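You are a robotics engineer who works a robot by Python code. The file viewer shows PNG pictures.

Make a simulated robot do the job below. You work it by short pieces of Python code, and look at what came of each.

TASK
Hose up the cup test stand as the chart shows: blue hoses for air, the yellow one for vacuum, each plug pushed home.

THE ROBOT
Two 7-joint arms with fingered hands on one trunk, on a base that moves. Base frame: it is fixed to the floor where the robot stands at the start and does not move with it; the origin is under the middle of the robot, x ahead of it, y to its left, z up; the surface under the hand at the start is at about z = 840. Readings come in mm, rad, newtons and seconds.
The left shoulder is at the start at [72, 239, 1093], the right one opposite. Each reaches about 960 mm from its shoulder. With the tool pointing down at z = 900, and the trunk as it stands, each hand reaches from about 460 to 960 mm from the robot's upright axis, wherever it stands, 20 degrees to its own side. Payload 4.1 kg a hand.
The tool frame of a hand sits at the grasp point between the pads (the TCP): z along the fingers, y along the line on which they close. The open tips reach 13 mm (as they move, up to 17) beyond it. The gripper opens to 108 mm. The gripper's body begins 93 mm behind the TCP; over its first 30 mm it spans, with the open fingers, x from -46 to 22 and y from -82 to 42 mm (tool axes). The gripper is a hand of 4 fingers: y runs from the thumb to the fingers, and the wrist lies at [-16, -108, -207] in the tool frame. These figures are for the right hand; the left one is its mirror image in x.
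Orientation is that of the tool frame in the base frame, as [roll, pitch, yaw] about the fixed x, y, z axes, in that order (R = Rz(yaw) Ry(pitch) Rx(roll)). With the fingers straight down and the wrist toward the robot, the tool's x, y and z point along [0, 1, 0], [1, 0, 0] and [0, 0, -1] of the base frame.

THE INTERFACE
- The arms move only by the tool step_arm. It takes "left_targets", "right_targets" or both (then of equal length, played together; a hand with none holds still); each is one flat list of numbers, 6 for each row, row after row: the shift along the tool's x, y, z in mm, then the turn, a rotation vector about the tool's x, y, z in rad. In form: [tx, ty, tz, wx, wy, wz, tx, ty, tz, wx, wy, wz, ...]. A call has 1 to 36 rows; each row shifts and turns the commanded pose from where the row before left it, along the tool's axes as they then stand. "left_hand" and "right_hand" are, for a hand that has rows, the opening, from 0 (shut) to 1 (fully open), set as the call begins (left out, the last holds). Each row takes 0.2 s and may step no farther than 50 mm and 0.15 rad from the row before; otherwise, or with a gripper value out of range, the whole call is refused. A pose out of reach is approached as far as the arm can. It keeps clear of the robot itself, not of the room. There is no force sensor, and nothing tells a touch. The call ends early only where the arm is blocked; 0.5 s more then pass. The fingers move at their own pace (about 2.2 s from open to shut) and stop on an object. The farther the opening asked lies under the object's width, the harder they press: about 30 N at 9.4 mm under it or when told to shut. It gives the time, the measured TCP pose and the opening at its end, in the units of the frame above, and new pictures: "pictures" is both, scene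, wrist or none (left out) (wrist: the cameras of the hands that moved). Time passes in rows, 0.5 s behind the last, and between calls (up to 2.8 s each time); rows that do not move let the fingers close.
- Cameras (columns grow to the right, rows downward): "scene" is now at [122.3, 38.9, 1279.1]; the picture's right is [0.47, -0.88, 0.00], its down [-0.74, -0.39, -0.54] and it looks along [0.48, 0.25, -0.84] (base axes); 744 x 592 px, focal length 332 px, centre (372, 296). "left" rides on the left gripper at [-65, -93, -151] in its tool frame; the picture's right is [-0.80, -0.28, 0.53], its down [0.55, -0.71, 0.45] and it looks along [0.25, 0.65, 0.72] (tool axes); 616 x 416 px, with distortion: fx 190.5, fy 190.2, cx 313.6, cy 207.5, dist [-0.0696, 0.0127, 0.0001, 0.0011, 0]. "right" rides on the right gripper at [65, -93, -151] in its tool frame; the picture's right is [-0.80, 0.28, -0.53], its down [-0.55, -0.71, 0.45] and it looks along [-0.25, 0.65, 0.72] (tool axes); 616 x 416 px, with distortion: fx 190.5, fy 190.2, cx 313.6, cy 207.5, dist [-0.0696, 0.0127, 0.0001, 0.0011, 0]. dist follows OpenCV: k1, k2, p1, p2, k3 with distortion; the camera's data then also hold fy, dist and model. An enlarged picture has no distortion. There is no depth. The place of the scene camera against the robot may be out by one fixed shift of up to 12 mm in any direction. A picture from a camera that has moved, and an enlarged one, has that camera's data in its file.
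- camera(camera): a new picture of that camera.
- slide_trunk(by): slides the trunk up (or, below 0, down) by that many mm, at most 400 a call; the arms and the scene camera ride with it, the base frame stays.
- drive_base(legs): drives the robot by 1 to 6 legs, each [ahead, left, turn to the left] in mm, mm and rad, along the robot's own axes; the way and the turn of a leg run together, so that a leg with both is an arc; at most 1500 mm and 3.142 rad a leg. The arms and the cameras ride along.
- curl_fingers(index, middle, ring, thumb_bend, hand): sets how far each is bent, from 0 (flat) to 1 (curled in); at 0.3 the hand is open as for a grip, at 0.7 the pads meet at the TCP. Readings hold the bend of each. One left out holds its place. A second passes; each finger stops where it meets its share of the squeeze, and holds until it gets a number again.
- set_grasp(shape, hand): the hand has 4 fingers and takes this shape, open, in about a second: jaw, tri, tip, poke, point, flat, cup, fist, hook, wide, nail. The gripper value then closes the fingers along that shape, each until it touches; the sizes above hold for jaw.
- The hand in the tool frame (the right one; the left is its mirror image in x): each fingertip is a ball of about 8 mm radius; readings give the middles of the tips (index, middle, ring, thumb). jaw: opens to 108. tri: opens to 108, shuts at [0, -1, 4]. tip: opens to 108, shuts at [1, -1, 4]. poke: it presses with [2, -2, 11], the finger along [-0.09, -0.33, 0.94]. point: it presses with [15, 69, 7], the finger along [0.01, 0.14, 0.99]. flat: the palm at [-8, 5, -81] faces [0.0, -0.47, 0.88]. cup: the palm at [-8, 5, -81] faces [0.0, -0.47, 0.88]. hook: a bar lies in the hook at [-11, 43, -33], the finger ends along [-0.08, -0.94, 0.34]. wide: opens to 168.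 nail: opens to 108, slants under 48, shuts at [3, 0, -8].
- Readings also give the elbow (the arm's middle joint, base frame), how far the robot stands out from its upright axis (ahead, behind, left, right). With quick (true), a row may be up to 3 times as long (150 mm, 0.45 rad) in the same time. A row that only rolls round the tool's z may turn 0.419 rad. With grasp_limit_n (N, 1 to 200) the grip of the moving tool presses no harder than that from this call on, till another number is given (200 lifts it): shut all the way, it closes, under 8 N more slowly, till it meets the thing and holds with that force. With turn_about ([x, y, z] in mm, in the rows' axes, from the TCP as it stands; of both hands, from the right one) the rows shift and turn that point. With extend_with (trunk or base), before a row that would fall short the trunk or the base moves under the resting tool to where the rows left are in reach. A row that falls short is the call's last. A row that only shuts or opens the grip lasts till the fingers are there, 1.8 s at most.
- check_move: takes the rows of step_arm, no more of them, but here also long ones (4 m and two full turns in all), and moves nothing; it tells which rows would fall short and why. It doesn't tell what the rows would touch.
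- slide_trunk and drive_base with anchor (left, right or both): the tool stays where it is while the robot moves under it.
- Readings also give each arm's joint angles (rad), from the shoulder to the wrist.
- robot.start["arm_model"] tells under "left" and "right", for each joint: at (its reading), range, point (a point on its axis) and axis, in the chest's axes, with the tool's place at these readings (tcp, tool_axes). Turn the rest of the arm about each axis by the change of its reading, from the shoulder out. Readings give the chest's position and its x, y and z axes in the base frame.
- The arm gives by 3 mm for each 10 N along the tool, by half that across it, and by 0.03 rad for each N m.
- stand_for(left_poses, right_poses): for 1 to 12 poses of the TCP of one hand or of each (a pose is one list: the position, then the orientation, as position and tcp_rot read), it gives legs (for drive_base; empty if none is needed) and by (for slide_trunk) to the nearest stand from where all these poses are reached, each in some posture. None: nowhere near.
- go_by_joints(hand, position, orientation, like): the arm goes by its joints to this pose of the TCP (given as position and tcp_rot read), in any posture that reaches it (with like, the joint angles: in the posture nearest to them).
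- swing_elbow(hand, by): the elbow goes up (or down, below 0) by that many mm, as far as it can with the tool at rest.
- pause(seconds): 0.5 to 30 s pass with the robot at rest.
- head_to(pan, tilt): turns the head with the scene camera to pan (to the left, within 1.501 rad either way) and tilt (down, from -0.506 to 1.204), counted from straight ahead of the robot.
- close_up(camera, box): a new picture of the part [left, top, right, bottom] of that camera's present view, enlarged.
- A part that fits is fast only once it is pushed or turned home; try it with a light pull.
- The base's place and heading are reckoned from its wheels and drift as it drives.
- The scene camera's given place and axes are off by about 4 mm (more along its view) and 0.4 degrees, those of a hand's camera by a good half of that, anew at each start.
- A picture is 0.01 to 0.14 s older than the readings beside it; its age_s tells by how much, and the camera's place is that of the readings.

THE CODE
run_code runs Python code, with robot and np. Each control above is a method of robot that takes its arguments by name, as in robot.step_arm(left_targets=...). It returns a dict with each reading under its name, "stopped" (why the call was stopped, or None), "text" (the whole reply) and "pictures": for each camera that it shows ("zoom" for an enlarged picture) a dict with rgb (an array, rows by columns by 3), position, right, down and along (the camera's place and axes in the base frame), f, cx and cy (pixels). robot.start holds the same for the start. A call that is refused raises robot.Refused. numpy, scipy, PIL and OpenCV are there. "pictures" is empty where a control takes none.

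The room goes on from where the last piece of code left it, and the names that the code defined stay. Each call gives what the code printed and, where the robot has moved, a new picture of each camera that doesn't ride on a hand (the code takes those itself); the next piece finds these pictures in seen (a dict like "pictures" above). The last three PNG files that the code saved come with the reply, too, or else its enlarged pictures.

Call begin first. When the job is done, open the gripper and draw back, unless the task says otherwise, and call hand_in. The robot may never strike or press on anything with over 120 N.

Request:
begin()

```text
The code runs in /workdir/runs/start0.
t: 0.0
left_position: [447.3, 505.6, 1143.4]
left_tcp_rot: [-3.141, -0.001, 1.571]
left_finger_gap: 107.9
left_shape: jaw
left_bend: [0.3, 0.3, 0.3, 0.3]
left_fingertips: [[-8.6, 60.9, 3.6], [10.1, 61.9, 3.2], [27.5, 61.7, -0.1], [7.1, -60.7, 1.5]]
left_joint angles: [0.098, 1.576, 0.71, 2.133, 1.644, -1.709, 0.592]
left_elbow: [104.8, 623.7, 1119.6]
right_position: [565.3, 42.3, 1166.8]
right_tcp_rot: [-3.139, 0.0, 1.571]
right_finger_gap: 107.8
right_shape: jaw
right_bend: [0.3, 0.3, 0.3, 0.3]
right_fingertips: [[8.8, 60.4, 3.9], [-10.2, 62.3, 4.0], [-27.8, 62.1, 0.4], [-7.0, -61.0, 2.4]]
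right_joint angles: [1.97, 0.693, -1.114, 1.545, -1.724, 1.696, -1.881]
right_elbow: [420.1, -298.9, 1307.4]
trunk travel left (down, up): [-600.0, 340.0]
robot x, y, heading: [-1.5, -1.0, -0.001]
stands out: [647.0, 289.0, 694.0, 367.0]
chest position: [4.5, 1.4, 1093.6]
chest axes: [[1.0, 0.0, -0.0032], [0.0, 1.0, -0.002], [0.0032, 0.002, 1.0]]
head pan, tilt: [0.489, 0.993]
at 0 s; pictures: scene
```

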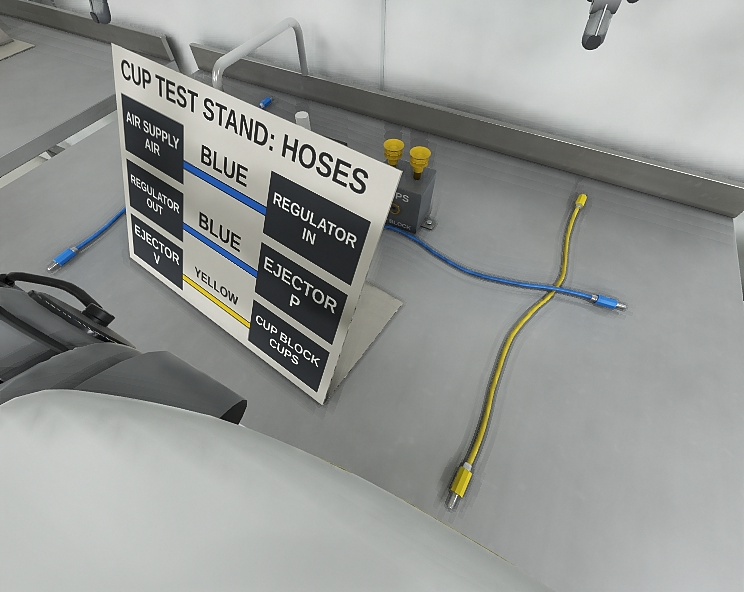

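```python
from PIL import Image
import cv2, json
def save(p,name,scale=1):
    im=Image.fromarray(p['rgb'])
    if scale!=1: im=im.resize((int(im.width*scale),int(im.height*scale)),Image.LANCZOS)
    im.save(name)
print(robot.start.keys())
print(robot.start['arm_model'])
l=robot.camera(camera='left'); r=robot.camera(camera='right')
print(l['text'])
print({k:v for k,v in l['pictures']['left'].items() if k!='rgb'})
save(l['pictures']['left'],'l.png',2); save(r['pictures']['right'],'r.png',2)
```

```text
dict_keys(['stopped', 'text', 't', 'left_position', 'left_tcp_rot', 'left_finger_gap', 'left_shape', 'left_bend', 'left_fingertips', 'left_joint angles', 'left_elbow', 'right_position', 'right_tcp_rot', 'right_finger_gap', 'right_shape', 'right_bend', 'right_fingertips', 'right_joint angles', 'right_elbow', 'trunk travel left (down, up)', 'robot x, y, heading', 'stands out', 'chest position', 'chest axes', 'head pan, tilt', 'pictures', 'arm_model'])
{'left': {'at': [0.09704, 1.57656, 0.71035, 2.13244, 1.6434, -1.70868, 0.59167], 'range': [[-1.15192, 2.96706], [-0.40143, 2.56563], [-2.56563, 2.56563], [0.03491, 2.51327], [-2.86234, 2.86234], [-2.00713, 2.00713], [-3.00197, 3.00197]], 'point': [[66.5, 163.4, 0.8], [68.6, 237.0, 1.1], [71.8, 351.8, 2.1], [101.1, 618.9, 27.3], [173.8, 586.6, 103.7], [330.8, 516.2, 262.0], [364.1, 516.3, 218.2]], 'axis': [[0.001, -0.9547, -0.2974], [0.995, -0.0288, 0.0957], [-0.0281, -0.9996, -0.0091], [0.7216, -0.014, -0.6922], [-0.5706, 0.5543, -0.606], [-0.4435, -0.829, -0.3407], [-0.6062, -0.0026, 0.7953]], 'slides': [False, False, False, False, False, False, False], 'tcp': [440.1, 500.7, 55.6], 'tool_axes': [[-0.0001, 1.0, 0.0032], [1.0, 0.0, 0.0055], [0.0055, 0.0032, -1.0]]}, 'right': {'at': [1.97083, 0.69272, -1.11317, 1.54462, -1.72508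, 1.69576, -1.88164], 'range': [[-1.15192, 2.96706], [-0.40143, 2.56563], [-2.56563, 2.56563], [0.03491, 2.51327], [-2.86234, 2.86234], [-2.00713, 2.00713], [-3.00197, 3.00197]], 'point': [[66.5, -167.9, 0.2], [86.4, -232.6, 29.0], [184.0, -262.5, 81.7], [416.2, -302.2, 213.4], [460.3, -211.5, 257.8], [448.1, 20.4, 284.5], [481.4, 20.5, 240.7]], 'axis': [[-0.001, -0.9559, 0.2936], [0.3923, -0.2704, -0.8792], [0.8495, -0.2602, 0.459], [-0.5078, -0.167, 0.8451], [0.1655, 0.9439, 0.2859], [-0.7573, 0.3074, -0.5762], [0.6062, 0.0025, -0.7953]], 'slides': [False, False, False, False, False, False, False], 'tcp': [557.4, 37.2, 78.1], 'tool_axes': [[-0.0002, 1.0, 0.003], [1.0, 0.0002, 0.0055], [0.0055, 0.003, -1.0]]}}
taken
{'position': array([ 353.9,  441. , 1295.3]), 'right': array([-0.2841, -0.7973, -0.5326]), 'down': array([-0.7059,  0.5498, -0.4466]), 'along': array([ 0.6489,  0.2491, -0.719 ]), 'f': 190.5, 'cx': 313.6, 'cy': 207.5, 'fy': 190.2, 'dist': array([-0.0696,  0.0127,  0.0001,  0.0011,  0.    ]), 'model': 'radial', 'age_s': 0.036}
at 0 s; pictures: l.png, r.png
```

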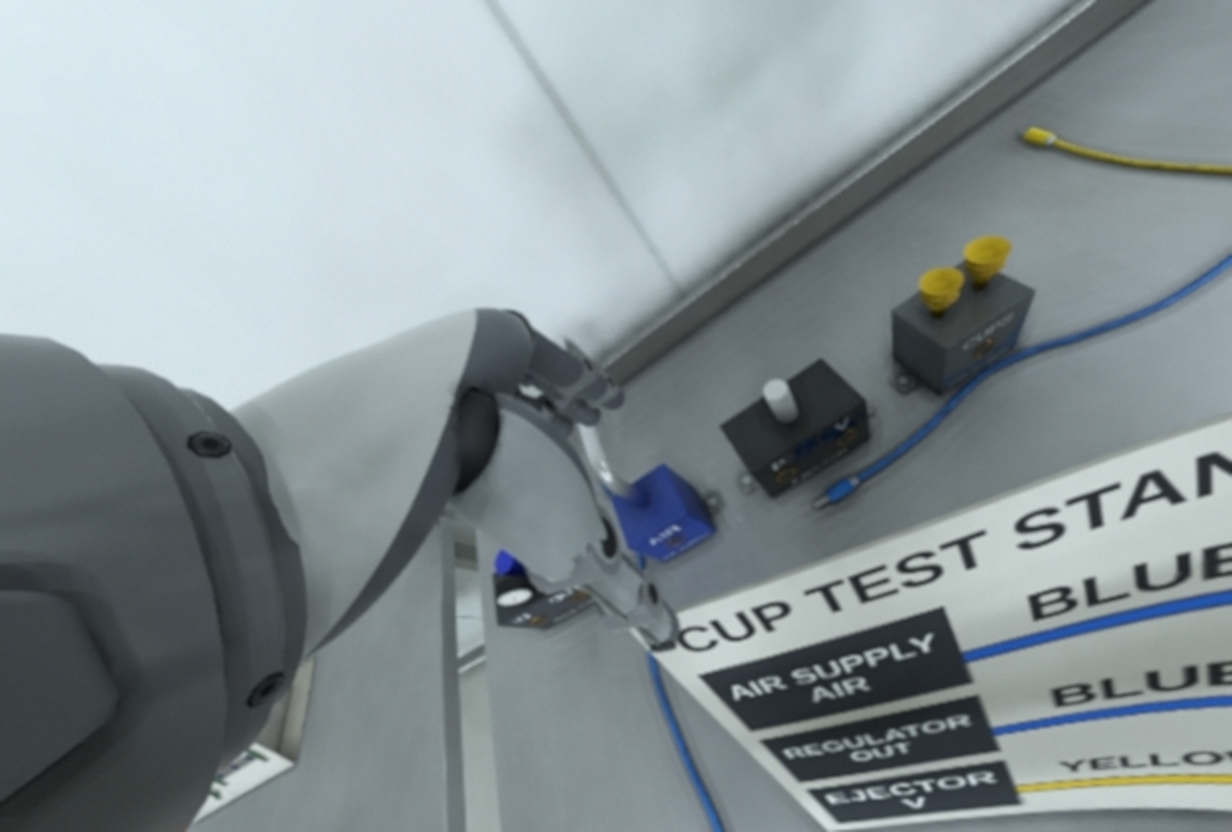

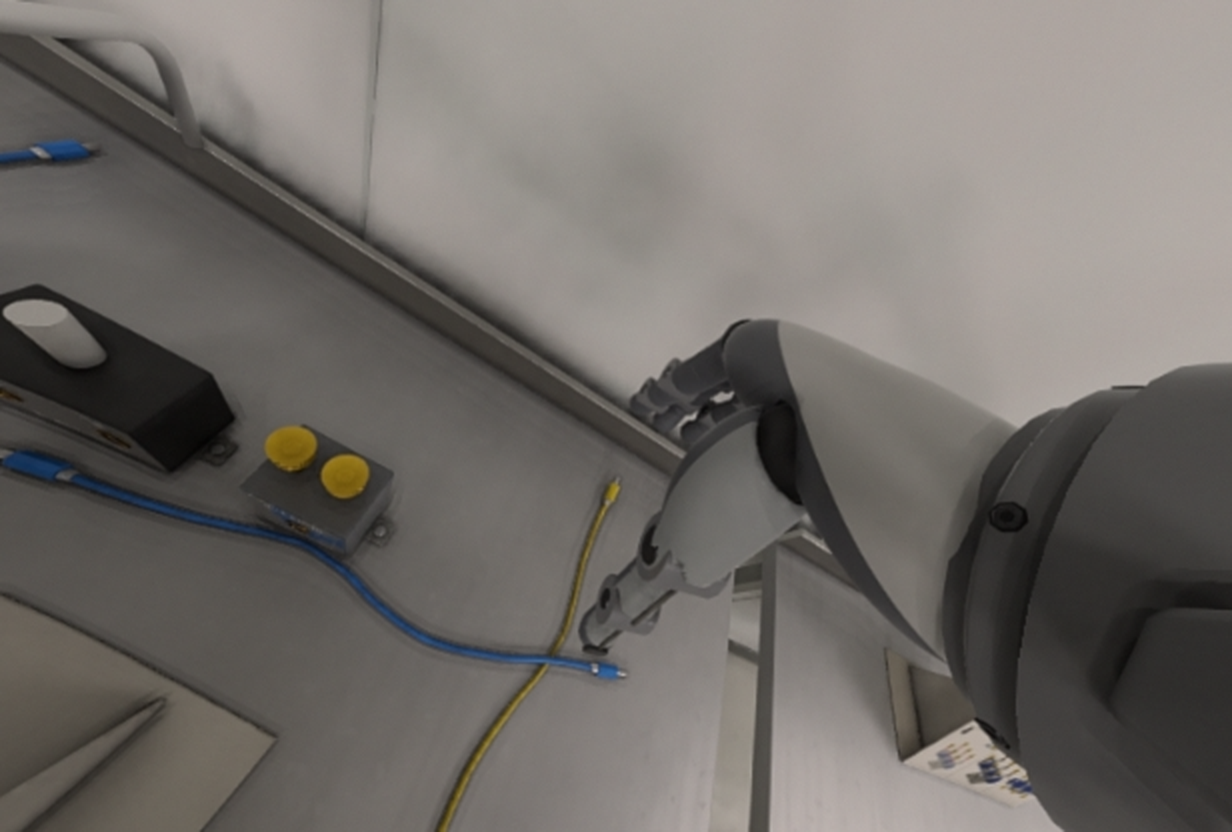

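```python
from scipy.spatial.transform import Rotation as Rot
np.set_printoptions(precision=3,suppress=True,linewidth=160)
def ray(p,u,v):
    if 'dist' in p and p.get('dist') is not None:
        K=np.array([[p['f'],0,p['cx']],[0,p.get('fy',p['f']),p['cy']],[0,0,1]])
        x,y=cv2.undistortPointsIter(np.array([[[u,v]]],float),K,np.array(p['dist']),None,None,(3,50,1e-9))[0,0]
    else:
        x=(u-p['cx'])/p['f']; y=(v-p['cy'])/p.get('fy',p['f'])
    d=np.array(p['along'])+x*np.array(p['right'])+y*np.array(p['down'])
    return np.array(p['position'],float),d/np.linalg.norm(d)
def onz(p,u,v,z):
    o,d=ray(p,u,v); return o+d*(z-o[2])/d[2]
def proj(p,X):
    X=np.atleast_2d(np.array(X,float))-np.array(p['position'])
    c=np.stack([X@np.array(p['right']),X@np.array(p['down']),X@np.array(p['along'])],1)
    K=np.array([[p['f'],0,p['cx']],[0,p.get('fy',p['f']),p['cy']],[0,0,1]])
    dist=np.array(p['dist']) if p.get('dist') is not None else np.zeros(5)
    return cv2.projectPoints(c,np.zeros(3),np.zeros(3),K,dist)[0][:,0]
def tri(obs):
    A=np.zeros((3,3));b=np.zeros(3);rs=[]
    for p,u,v in obs:
        o,d=ray(p,u,v);M=np.eye(3)-np.outer(d,d);A+=M;b+=M@o;rs.append((o,M))
    X=np.linalg.solve(A,b)
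    return X,[round(float(np.linalg.norm(M@(X-o))),1) for o,M in rs]
s0=robot.start['pictures']['scene']; l0=l['pictures']['left']; r0=r['pictures']['right']
for n,(u,v) in dict(y1=(457,497),y2=(581,200),b1=(610,303),b2=(62,260),chartR=(323,405),chartL=(130,258),foot=(403,303),edge=(744,215)).items():
    print(n,onz(s0,u,v,845))
res=robot.slide_trunk(by=300)
print(res['text'])
res=robot.head_to(pan=0.45,tilt=0.95)
s1=res['pictures']['scene']
```

```text
y1 [178.266 -39.188 845.   ]
y2 [751.291 -79.728 845.   ]
b1 [ 530.526 -158.076  845.   ]
b2 [189.319 662.231 845.   ]
chartR [193.229 147.85  845.   ]
chartL [245.81 565.35 845.  ]
foot [381.009 122.604 845.   ]
edge [ 850.704 -352.625  845.   ]
t: 4.1
left_position: [446.9, 505.1, 1442.6]
left_tcp_rot: [-3.141, 0.001, 1.571]
left_finger_gap: 107.9
left_shape: jaw
left_bend: [0.3, 0.3, 0.3, 0.3]
left_fingertips: [[-8.6, 60.9, 3.6], [10.1, 61.9, 3.2], [27.5, 61.7, -0.1], [7.1, -60.7, 1.5]]
left_joint angles: [0.098, 1.573, 0.714, 2.135, 1.644, -1.714, 0.592]
left_elbow: [103.1, 620.8, 1416.6]
right_position: [566.0, 42.9, 1466.5]
right_tcp_rot: [-3.139, 0.0, 1.571]
right_finger_gap: 107.8
right_shape: jaw
right_bend: [0.3, 0.3, 0.3, 0.3]
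right_fingertips: [[8.8, 60.4, 3.9], [-10.2, 62.3, 4.0], [-27.8, 62.1, 0.4], [-7.0, -61.0, 2.4]]
right_joint angles: [1.97, 0.693, -1.114, 1.546, -1.724, 1.696, -1.881]
right_elbow: [418.1, -299.1, 1605.3]
trunk travel left (down, up): [-900.0, 40.0]
robot x, y, heading: [-1.5, -1.0, -0.001]
stands out: [648.0, 289.0, 695.0, 366.0]
chest position: [4.2, 3.9, 1393.5]
chest axes: [[1.0, 0.0, -0.0034], [0.0, 1.0, -0.0021], [0.0034, 0.0021, 1.0]]
head pan, tilt: [0.489, 0.993]
at 5 s; pictures: scene
```

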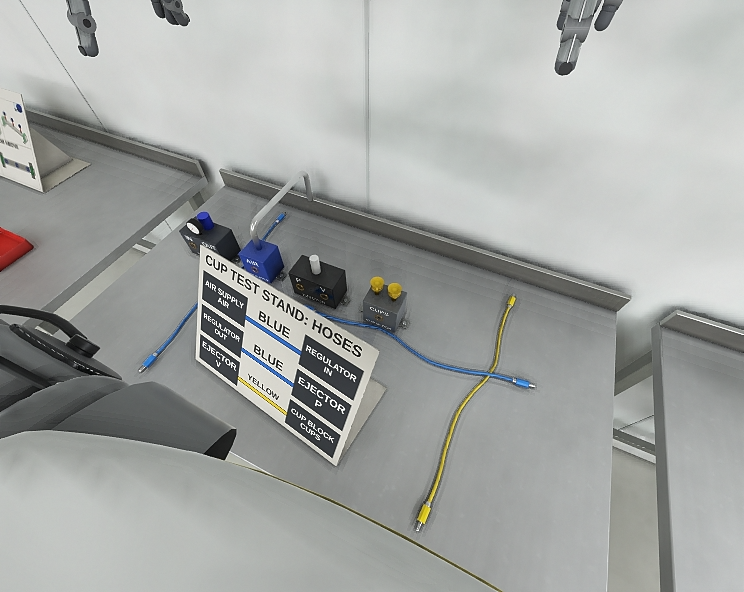

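```python
s1=seen['scene']
z1=robot.close_up(camera='scene',box=[160,170,440,390])['pictures']['zoom']
print(z1['rgb'].shape,{k:v for k,v in z1.items() if k!='rgb'})
save(z1,'z1.png')
l1=robot.camera(camera='left')['pictures']['left']; r1=robot.camera(camera='right')['pictures']['right']
save(l1,'l.png',2); save(r1,'r.png',2)
```

```text
(592, 744, 3) {'position': array([ 127.5,   38.4, 1582.5]), 'right': array([ 0.437, -0.9  ,  0.   ]), 'down': array([-0.733, -0.356, -0.58 ]), 'along': array([ 0.522,  0.253, -0.815]), 'f': 882.1, 'cx': 563.3, 'cy': 338.5, 'age_s': 0.053}
at 5 s; pictures: z1.png, l.png, r.png
```

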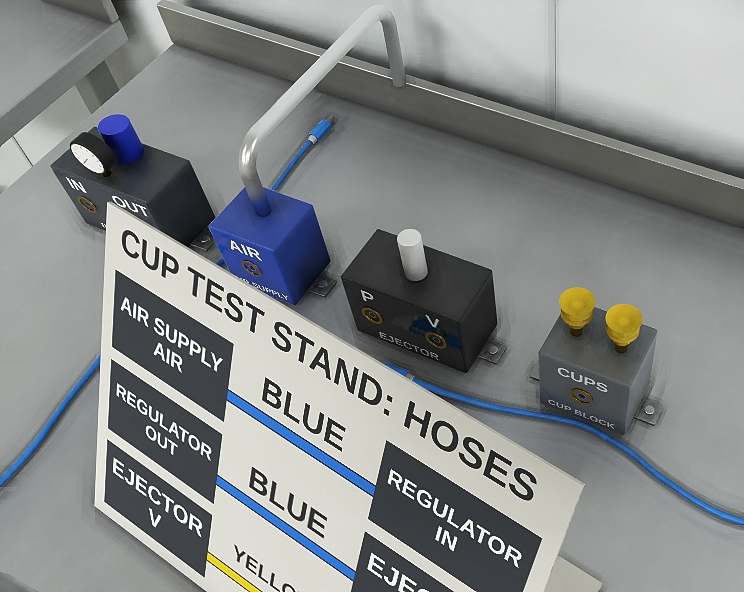

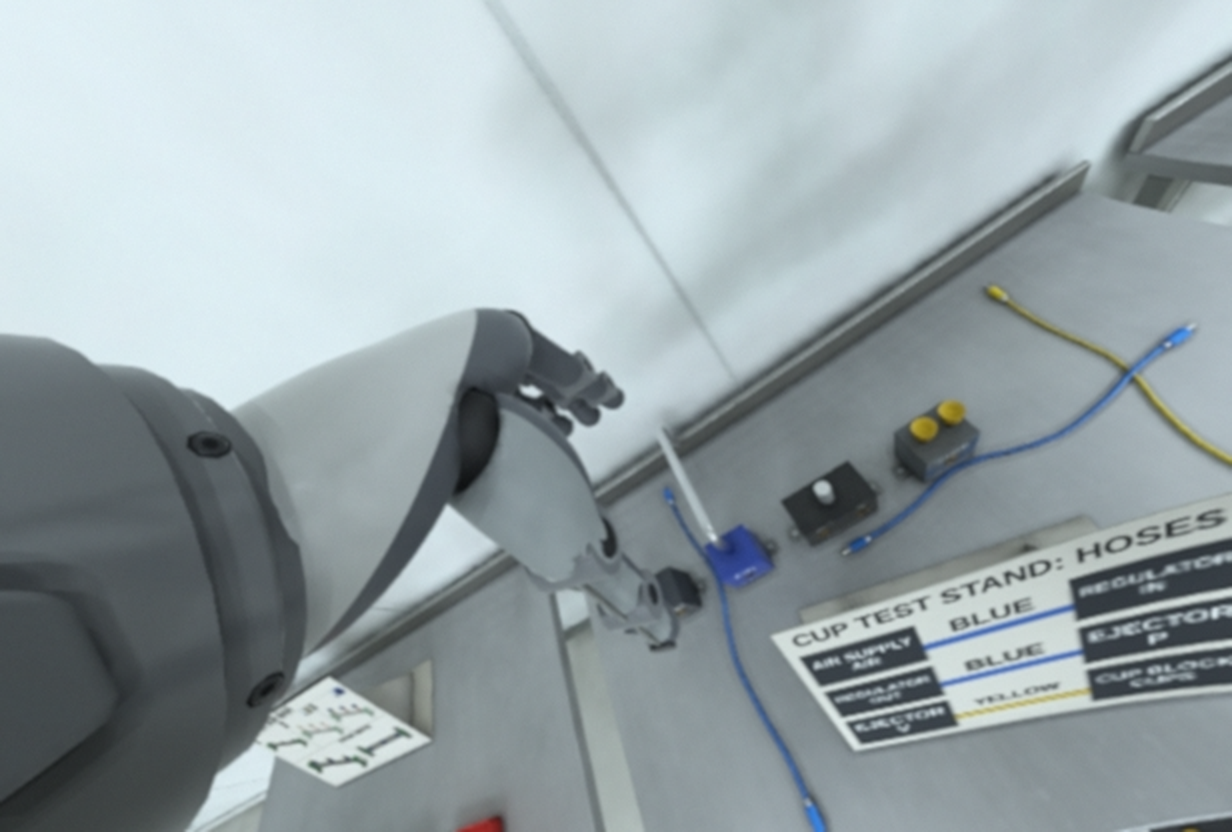

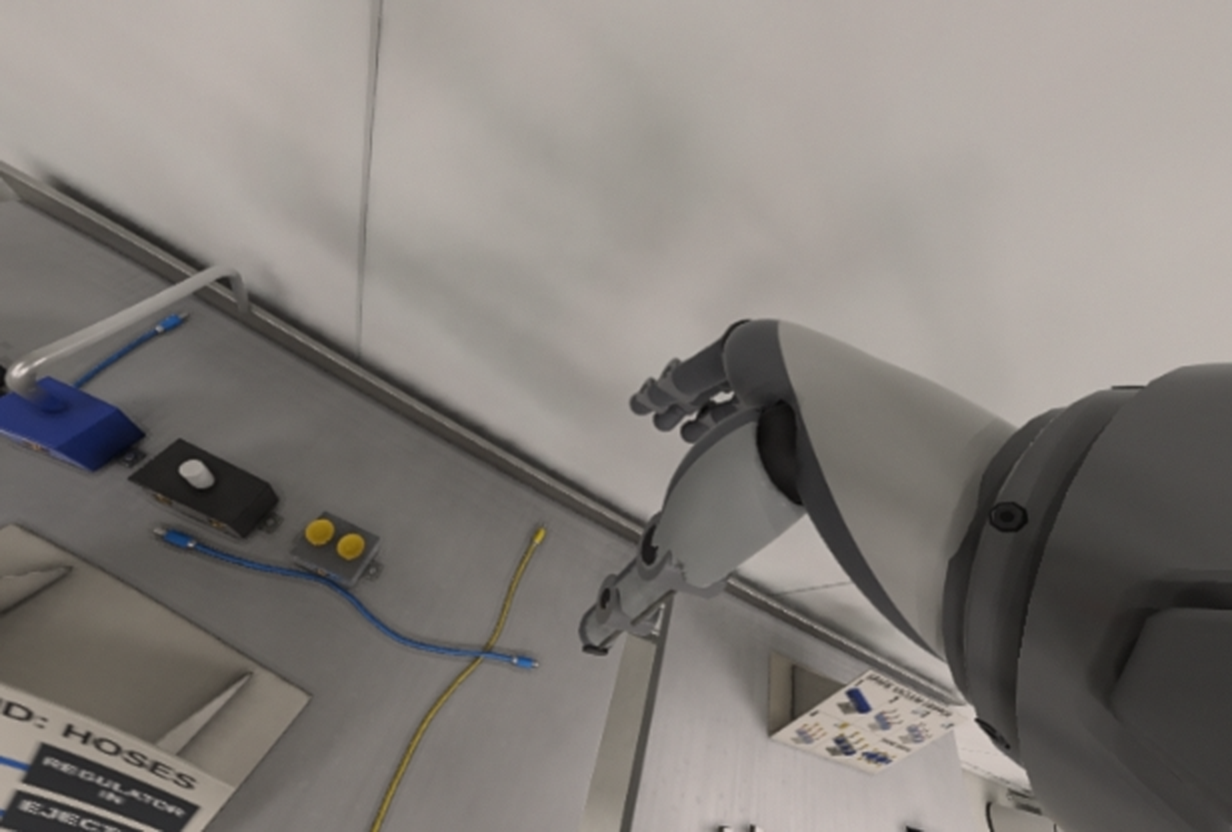

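```python
def ortho(p,z=840,x0=50,x1=950,y0=-400,y1=900,s=1.0,grid=100):
    H=int((x1-x0)*s);W=int((y1-y0)*s)
    xs=x1-np.arange(H)/s; ys=y1-np.arange(W)/s
    X,Y=np.meshgrid(xs,ys,indexing='ij')
    P=np.stack([X,Y,np.full_like(X,z)],-1)-np.array(p['position'])
    cx=P@np.array(p['right']);cy=P@np.array(p['down']);cz=P@np.array(p['along'])
    x=cx/cz;y=cy/cz
    if p.get('dist') is not None:
        k1,k2,p1,p2,k3=p['dist'];r2=x*x+y*y;f=1+k1*r2+k2*r2*r2+k3*r2**3
        x,y=x*f+2*p1*x*y+p2*(r2+2*x*x),y*f+p1*(r2+2*y*y)+2*p2*x*y
    u=x*p['f']+p['cx'];v=y*p.get('fy',p['f'])+p['cy']
    u[cz<1]=-1
    im=cv2.remap(np.ascontiguousarray(p['rgb']),u.astype(np.float32),v.astype(np.float32),cv2.INTER_CUBIC)
    if grid:
        for x in np.arange(np.ceil(x0/grid)*grid,x1,grid):
            r=int((x1-x)*s);ov=im.copy();cv2.line(ov,(0,r),(W,r),(255,0,0),1);im=cv2.addWeighted(ov,.35,im,.65,0);cv2.putText(im,str(int(x)),(2,r-2),0,.45,(255,0,0),1)
        for y in np.arange(np.ceil(y0/grid)*grid,y1,grid):
            c=int((y1-y)*s);ov=im.copy();cv2.line(ov,(c,0),(c,H),(255,0,0),1);im=cv2.addWeighted(ov,.35,im,.65,0);cv2.putText(im,str(int(y)),(c+2,12),0,.45,(255,0,0),1)
    return im
Image.fromarray(ortho(s1)).save('o1.png');Image.fromarray(ortho(l1)).save('o2.png');Image.fromarray(ortho(r1)).save('o3.png')
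print('chart TL',tri([(s0,112,43),(s1,200,246),(l1,771/2,635/2)]))
print('chart TR',tri([(s0,402,172),(s1,379,351)]))
print('chart BR',tri([(s0,323,405),(s1,335,465)]))
print('chart BL',tri([(s0,130,258),(s1,195,357),(l1,855/2,750/2)]))
print('foot R',tri([(s0,403,303),(s1,385,389),(r1,312/2,697/2),(r0,277/2,738/2)]))
print('cup sock',tri([(z1,582,396),(l0,986/2,349/2),(s0,395,209)]))
print('P sock',tri([(z1,372,316),(l0,786/2,474/2)]))
print('V sock',tri([(z1,436,341),(r0,113/2,437/2)]))
print('Air sock',tri([(z1,252,269),(l0,675/2,540/2)]))
print('IN sock',tri([(z1,88,205),(l0,537/2,620/2)]))
print('cup R',tri([(z1,623,319),(s0,420,152),(r0,345/2,476/2),(l0,987/2,250/2)]))
print('muffler',tri([(z1,410,238),(s0,302,114),(r0,36/2,312/2),(l0,776/2,388/2)]))
print('pipe bend',tri([(z1,248,142),(s0,217,68),(r1,20/2,375/2)]))
```

```text
chart TL (array([ 400.518,  552.707, 1101.157]), [2.2, 3.9, 2.6])
chart TR (array([ 344.224,  129.78 , 1101.69 ]), [1.1, 1.1])
chart BR (array([198.297, 157.685, 808.547]), [1.1, 1.1])
chart BL (array([250.933, 575.601, 837.378]), [2.8, 2.3, 2.1])
foot R (array([387.325, 123.352, 831.926]), [2.1, 6.7, 4.0, 3.8])
cup sock (array([528.958, 211.094, 877.878]), [2.3, 2.1, 1.2])
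P sock (array([523.357, 441.227, 877.625]), [2.7, 2.7])
V sock (array([526.48 , 371.682, 869.199]), [0.3, 0.3])
Air sock (array([523.421, 591.472, 871.498]), [2.4, 2.4])
IN sock (array([532.473, 846.049, 841.108]), [0.5, 0.5])
cup R (array([564.884, 190.057, 969.769]), [3.3, 1.6, 3.3, 2.7])
muffler (array([559.333, 403.527, 976.418]), [2.6, 1.4, 1.8, 2.9])
pipe bend (array([ 562.093,  573.668, 1013.732]), [5.4, 1.8, 4.7])
at 5 s; pictures: o1.png, o2.png, o3.png
```

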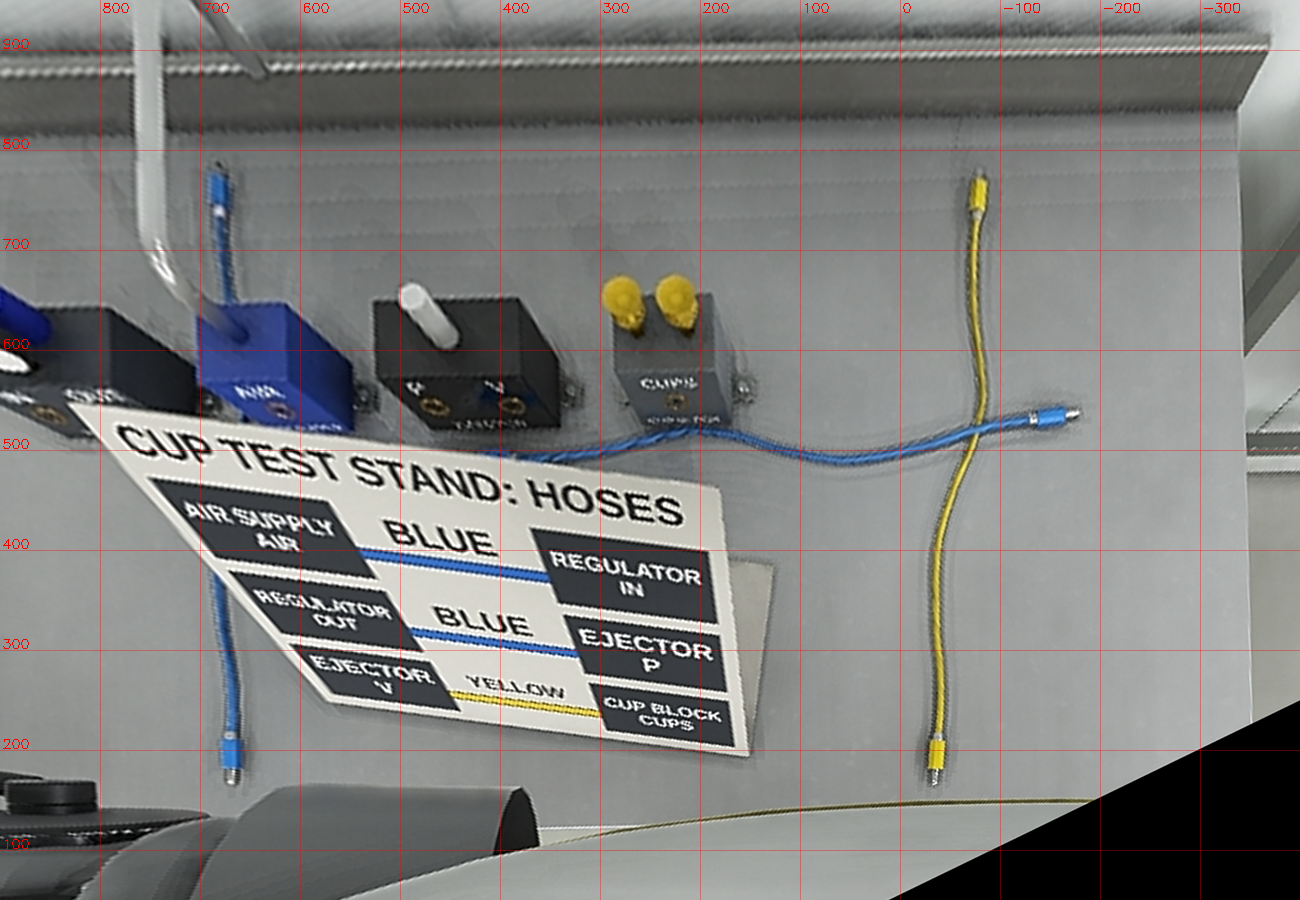

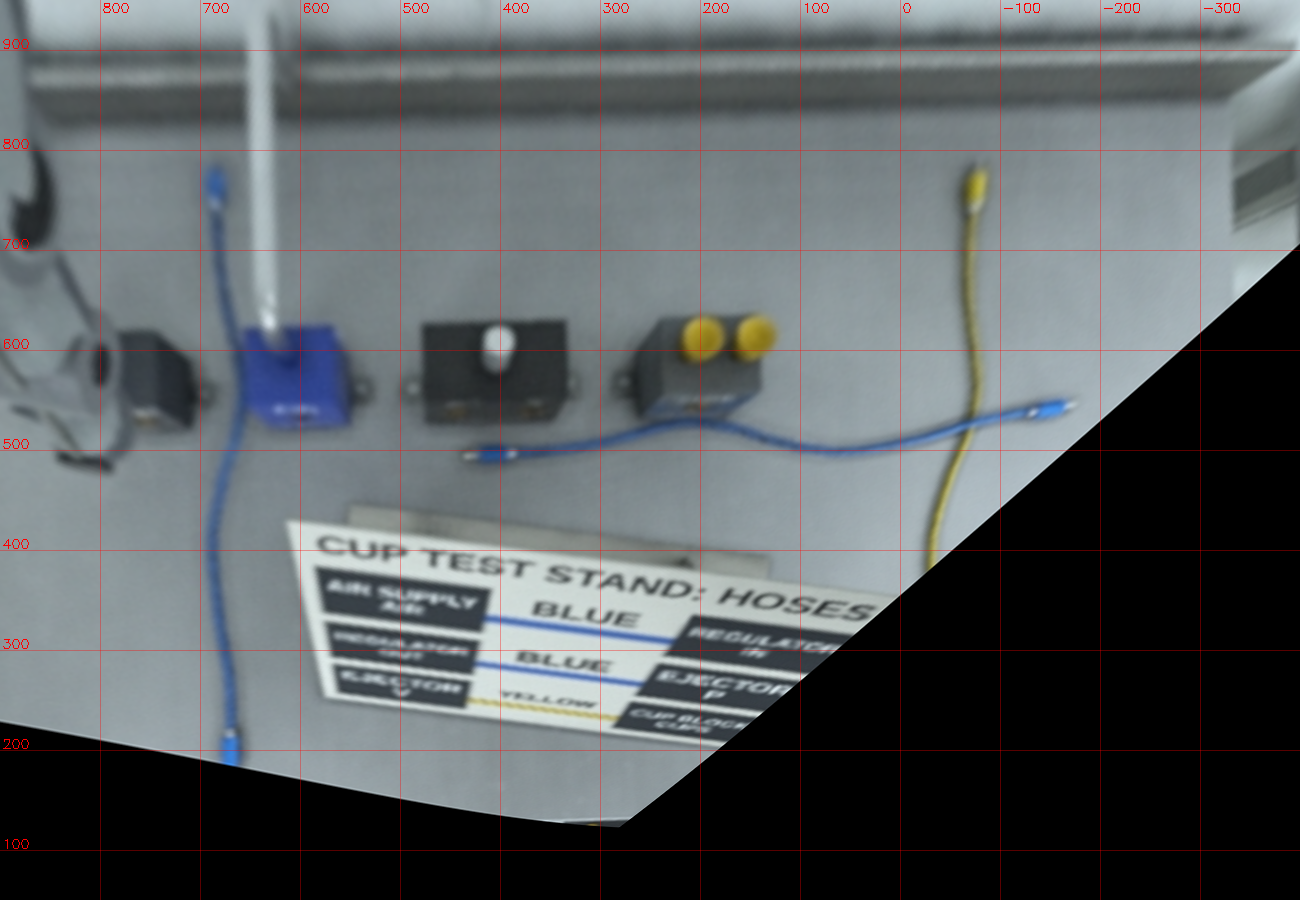

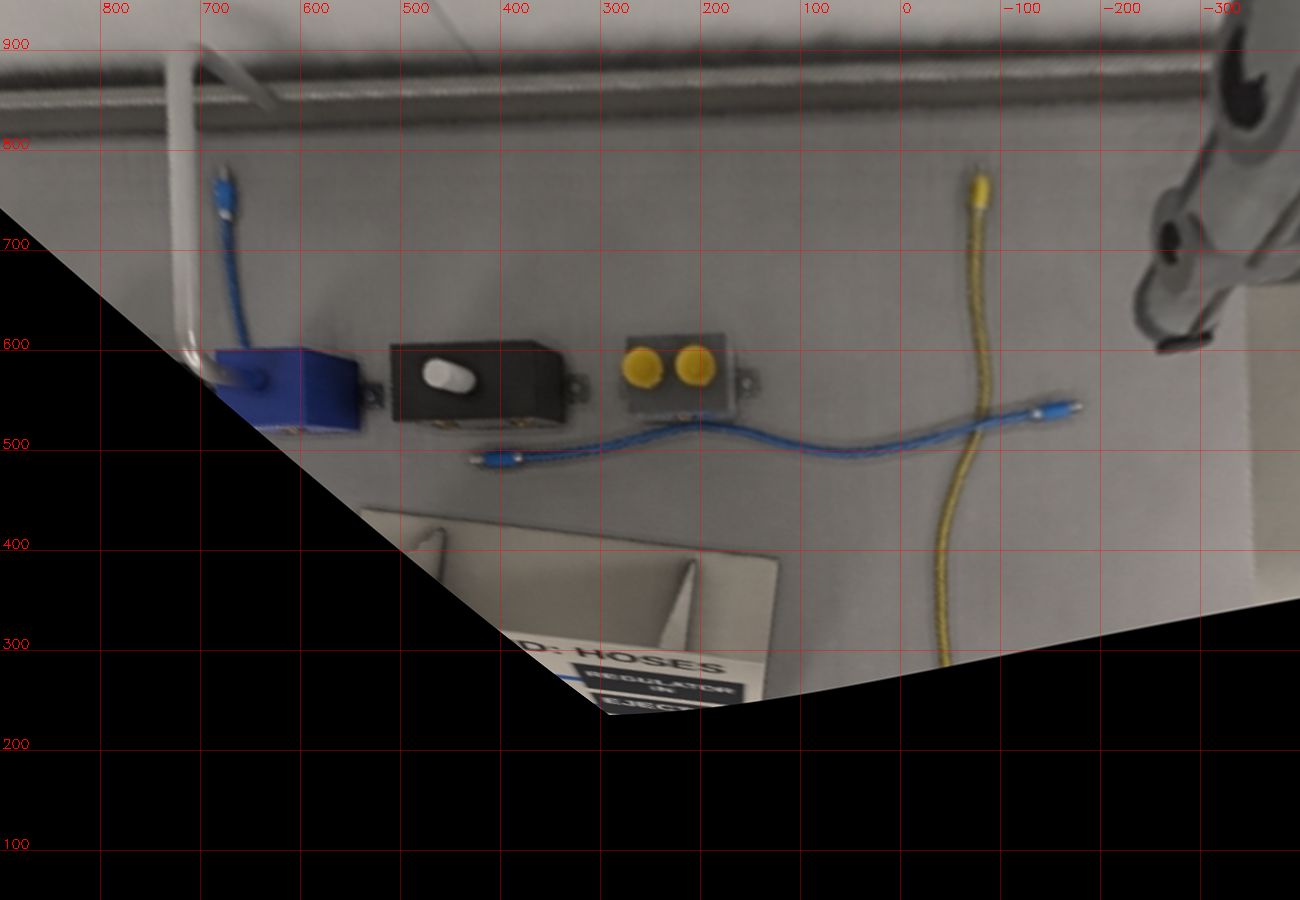

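```python
import time
def zoom(cam,u,v,w,asp=None):
    if asp is None: asp=592/744 if cam=='scene' else 416/616
    W,H=(744,592) if cam=='scene' else (616,416)
    h=w*asp
    l_=min(max(u-w/2,0),W-w);t_=min(max(v-h/2,0),H-h)
    return robot.close_up(camera=cam,box=[float(l_),float(t_),float(l_+w),float(t_+h)])['pictures']['zoom']
res=robot.slide_trunk(by=-300)
res=robot.head_to(pan=-0.1,tilt=1.1)
s2=res['pictures']['scene']
a=proj(s2,[190,-39,848])[0];b=proj(s2,[535,-155,848])[0];print(a,b)
za=zoom('scene',*a,100);zb=zoom('scene',*b,100)
save(za,'za.png');save(zb,'zb.png')
a=proj(s2,[525,211,880])[0]
zc=zoom('scene',*a,110);save(zc,'zc.png')
```

```text
[393.912 400.105] [435.242 186.609]
at 11 s; pictures: scene, za.png, zb.png, zc.png
```

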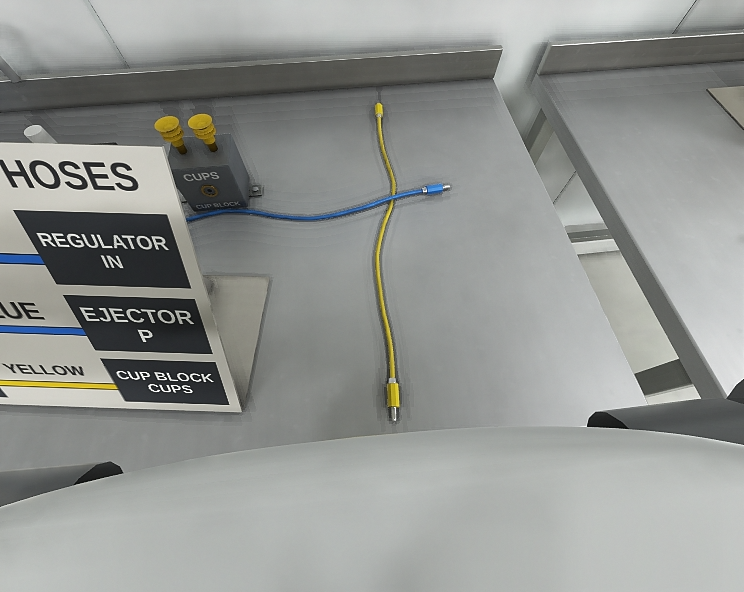

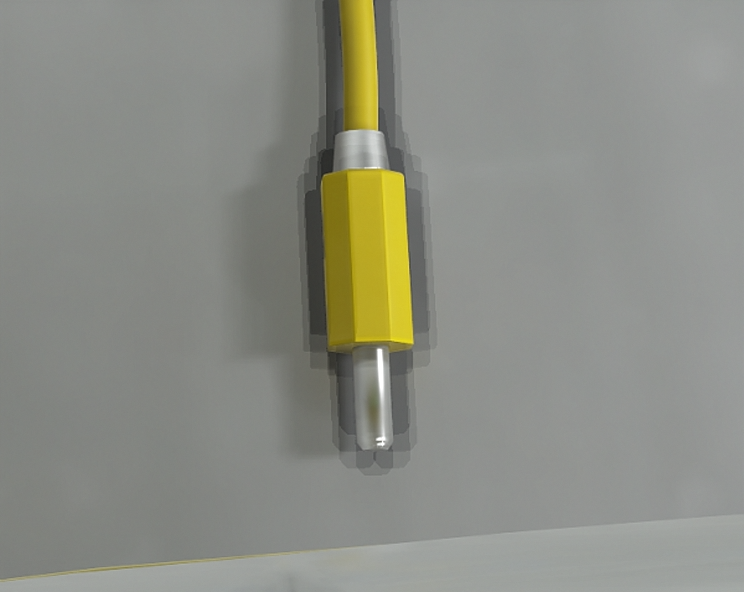

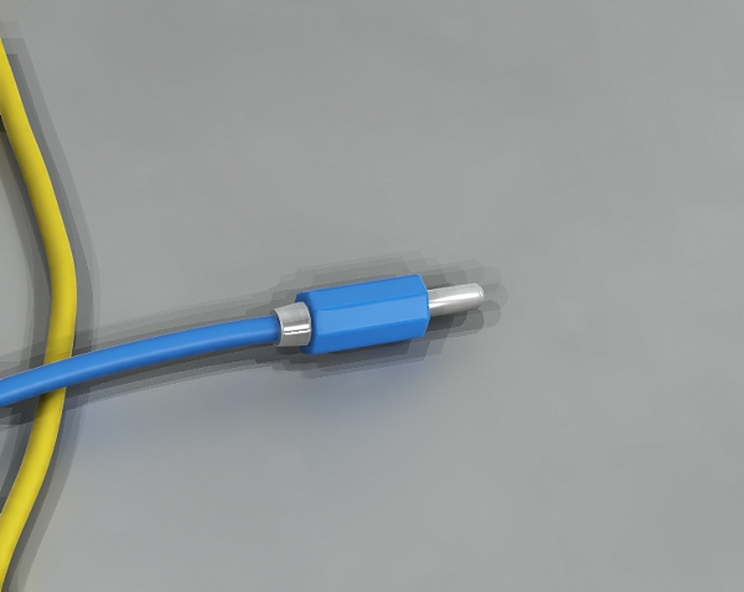

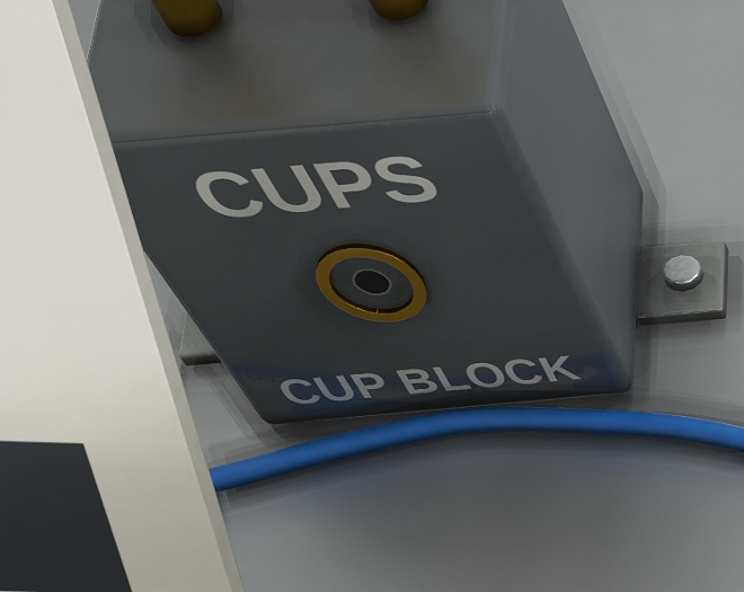

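```python
for n,(u,v) in dict(tip=(374,451),front=(371,347),rear=(362,171),fer=(359,131),L=(325,260),R=(410,257),nL=(354,400),nR=(392,400)).items():
    print(n,onz(za,u,v,848))
def onx(p,u,v,x):
    o,d=ray(p,u,v); return o+d*(x-o[0])/d[0]
for n,(u,v) in dict(c=(371,282),rl=(316,272),rr=(427,293),hl=(354,279),hr=(389,285),bl=(271,423),br=(630,391),tr=(496,112)).items():
    print(n,onx(zc,u,v,528))
print(onz(zc,271,423,840),onz(zc,630,391,840))
res=robot.set_grasp(shape='tri',hand='right');print(res['right_fingertips'],res['right_bend'])
res=robot.step_arm(right_targets=[0]*6,right_hand=0.14)
print(res['right_fingertips'],res['right_bend'],res['right_finger_gap'])
res=robot.head_to(pan=0.0,tilt=0.1)
zz=zoom('scene',350,260,400);save(zz,'za.png')
save(robot.camera(camera='right')['pictures']['right'],'r.png',2)
```

```text
tip [165.903 -36.248 848.   ]
front [181.945 -37.823 848.   ]
rear [210.531 -39.959 848.   ]
fer [217.299 -40.302 848.   ]
L [196.531 -31.948 848.   ]
R [195.626 -46.159 848.   ]
nL [173.993 -34.005 848.   ]
nR [173.386 -40.175 848.   ]
c [528.    210.931 881.438]
rl [528.    221.571 885.611]
rr [528.    200.02  876.866]
hl [528.    214.25  882.707]
hr [528.    207.376 880.14 ]
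bl [528.    253.868 837.985]
br [528.    165.232 839.964]
tr [528.    165.24  926.681]
[526.119 252.67  840.   ] [527.966 165.218 840.   ]
[[9.7, 60.0, 3.2], [-10.2, 62.3, 4.0], [-26.8, -7.3, -56.8], [-7.0, -61.0, 2.4]] [0.3, 0.3, 0.93, 0.31]
[[9.1, 15.2, 3.6], [-10.2, 16.0, 4.2], [-26.6, -8.1, -60.0], [-0.1, -16.0, 3.7]] [0.65, 0.65, 0.95, 0.65] 14.4
at 17 s; pictures: scene, za.png, r.png
```

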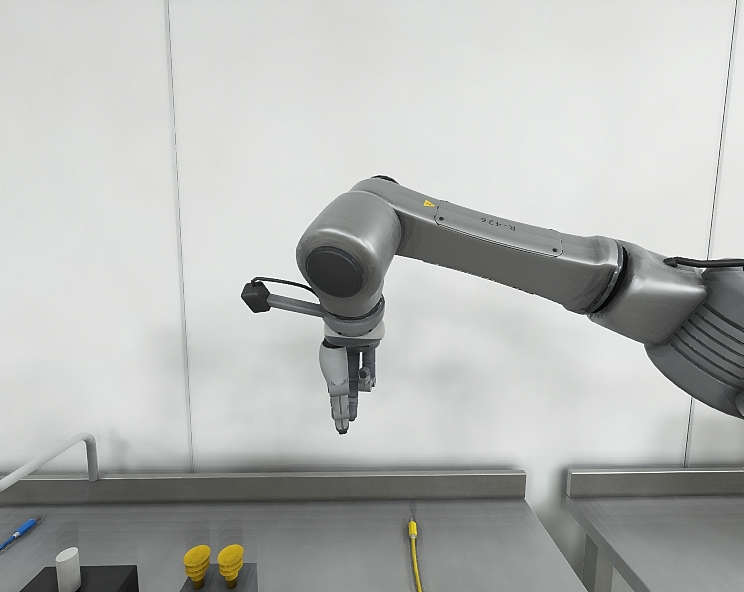

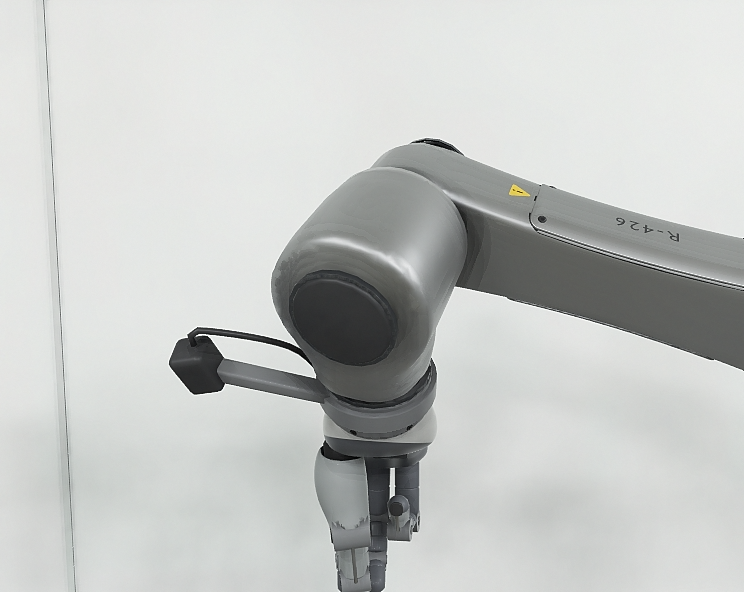

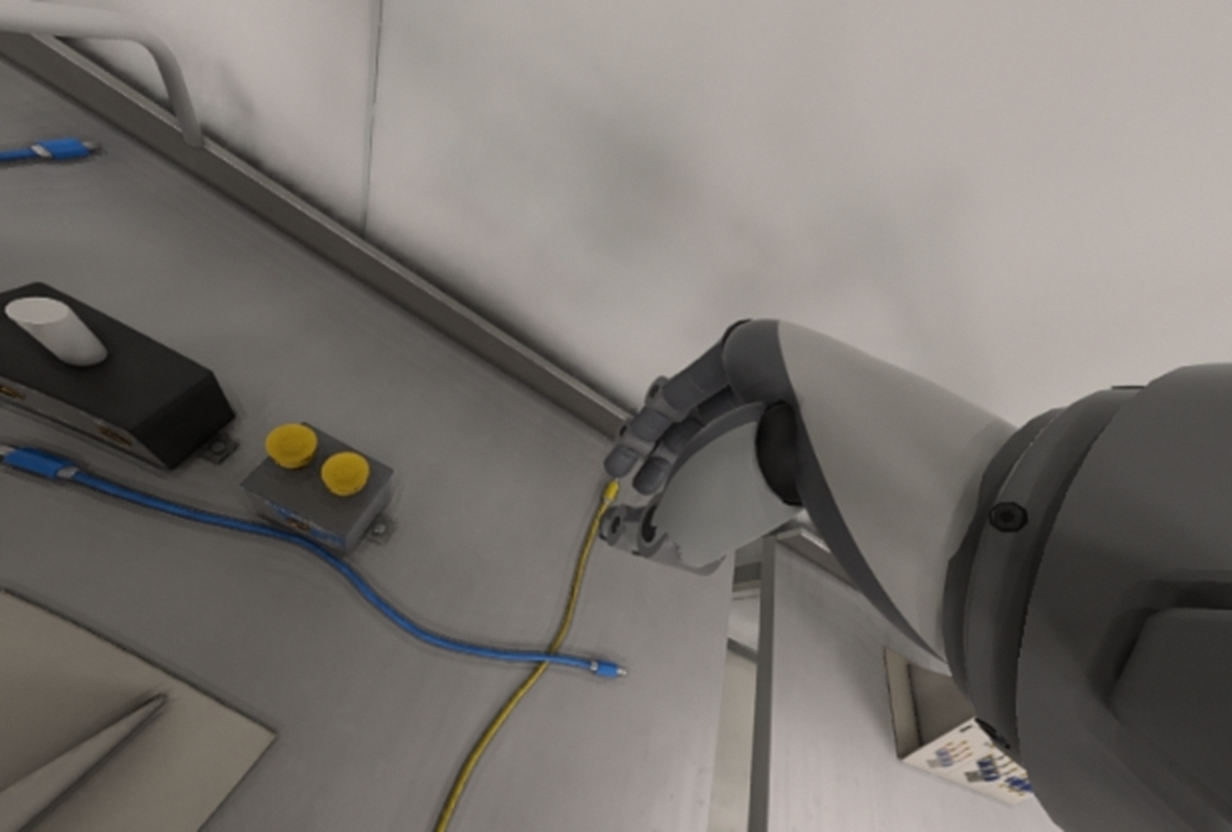

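```python
s3=robot.head_to(pan=1.4,tilt=1.0)['pictures']['scene'];save(s3,'a.png',1.5)
s4=robot.head_to(pan=-1.4,tilt=1.1)['pictures']['scene'];save(s4,'b.png',1.5)
res=robot.set_grasp(shape='tip',hand='right');print(res['right_fingertips'],res['right_bend'])
res=robot.step_arm(right_targets=[0]*6,right_hand=0.14)
print(res['right_fingertips'],res['right_bend'],res['right_finger_gap'])
res=robot.head_to(pan=0.0,tilt=0.3)
a=proj(res['pictures']['scene'],np.array(res['right_position'])+[0,0,60])[0]
zz=zoom('scene',*a,200);save(zz,'za.png')
```

```text
[[0.3, 56.7, 4.9], [-9.7, -3.4, -48.9], [-26.6, -8.1, -60.0], [-7.3, -60.0, 1.6]] [0.32, 0.92, 0.95, 0.33]
[[1.1, 10.1, 3.5], [-10.4, -4.1, -51.5], [-27.4, -7.0, -62.1], [0.7, -13.2, 1.8]] [0.69, 0.93, 0.96, 0.64] 13.8
at 27 s; pictures: scene, a.png, b.png, za.png
```

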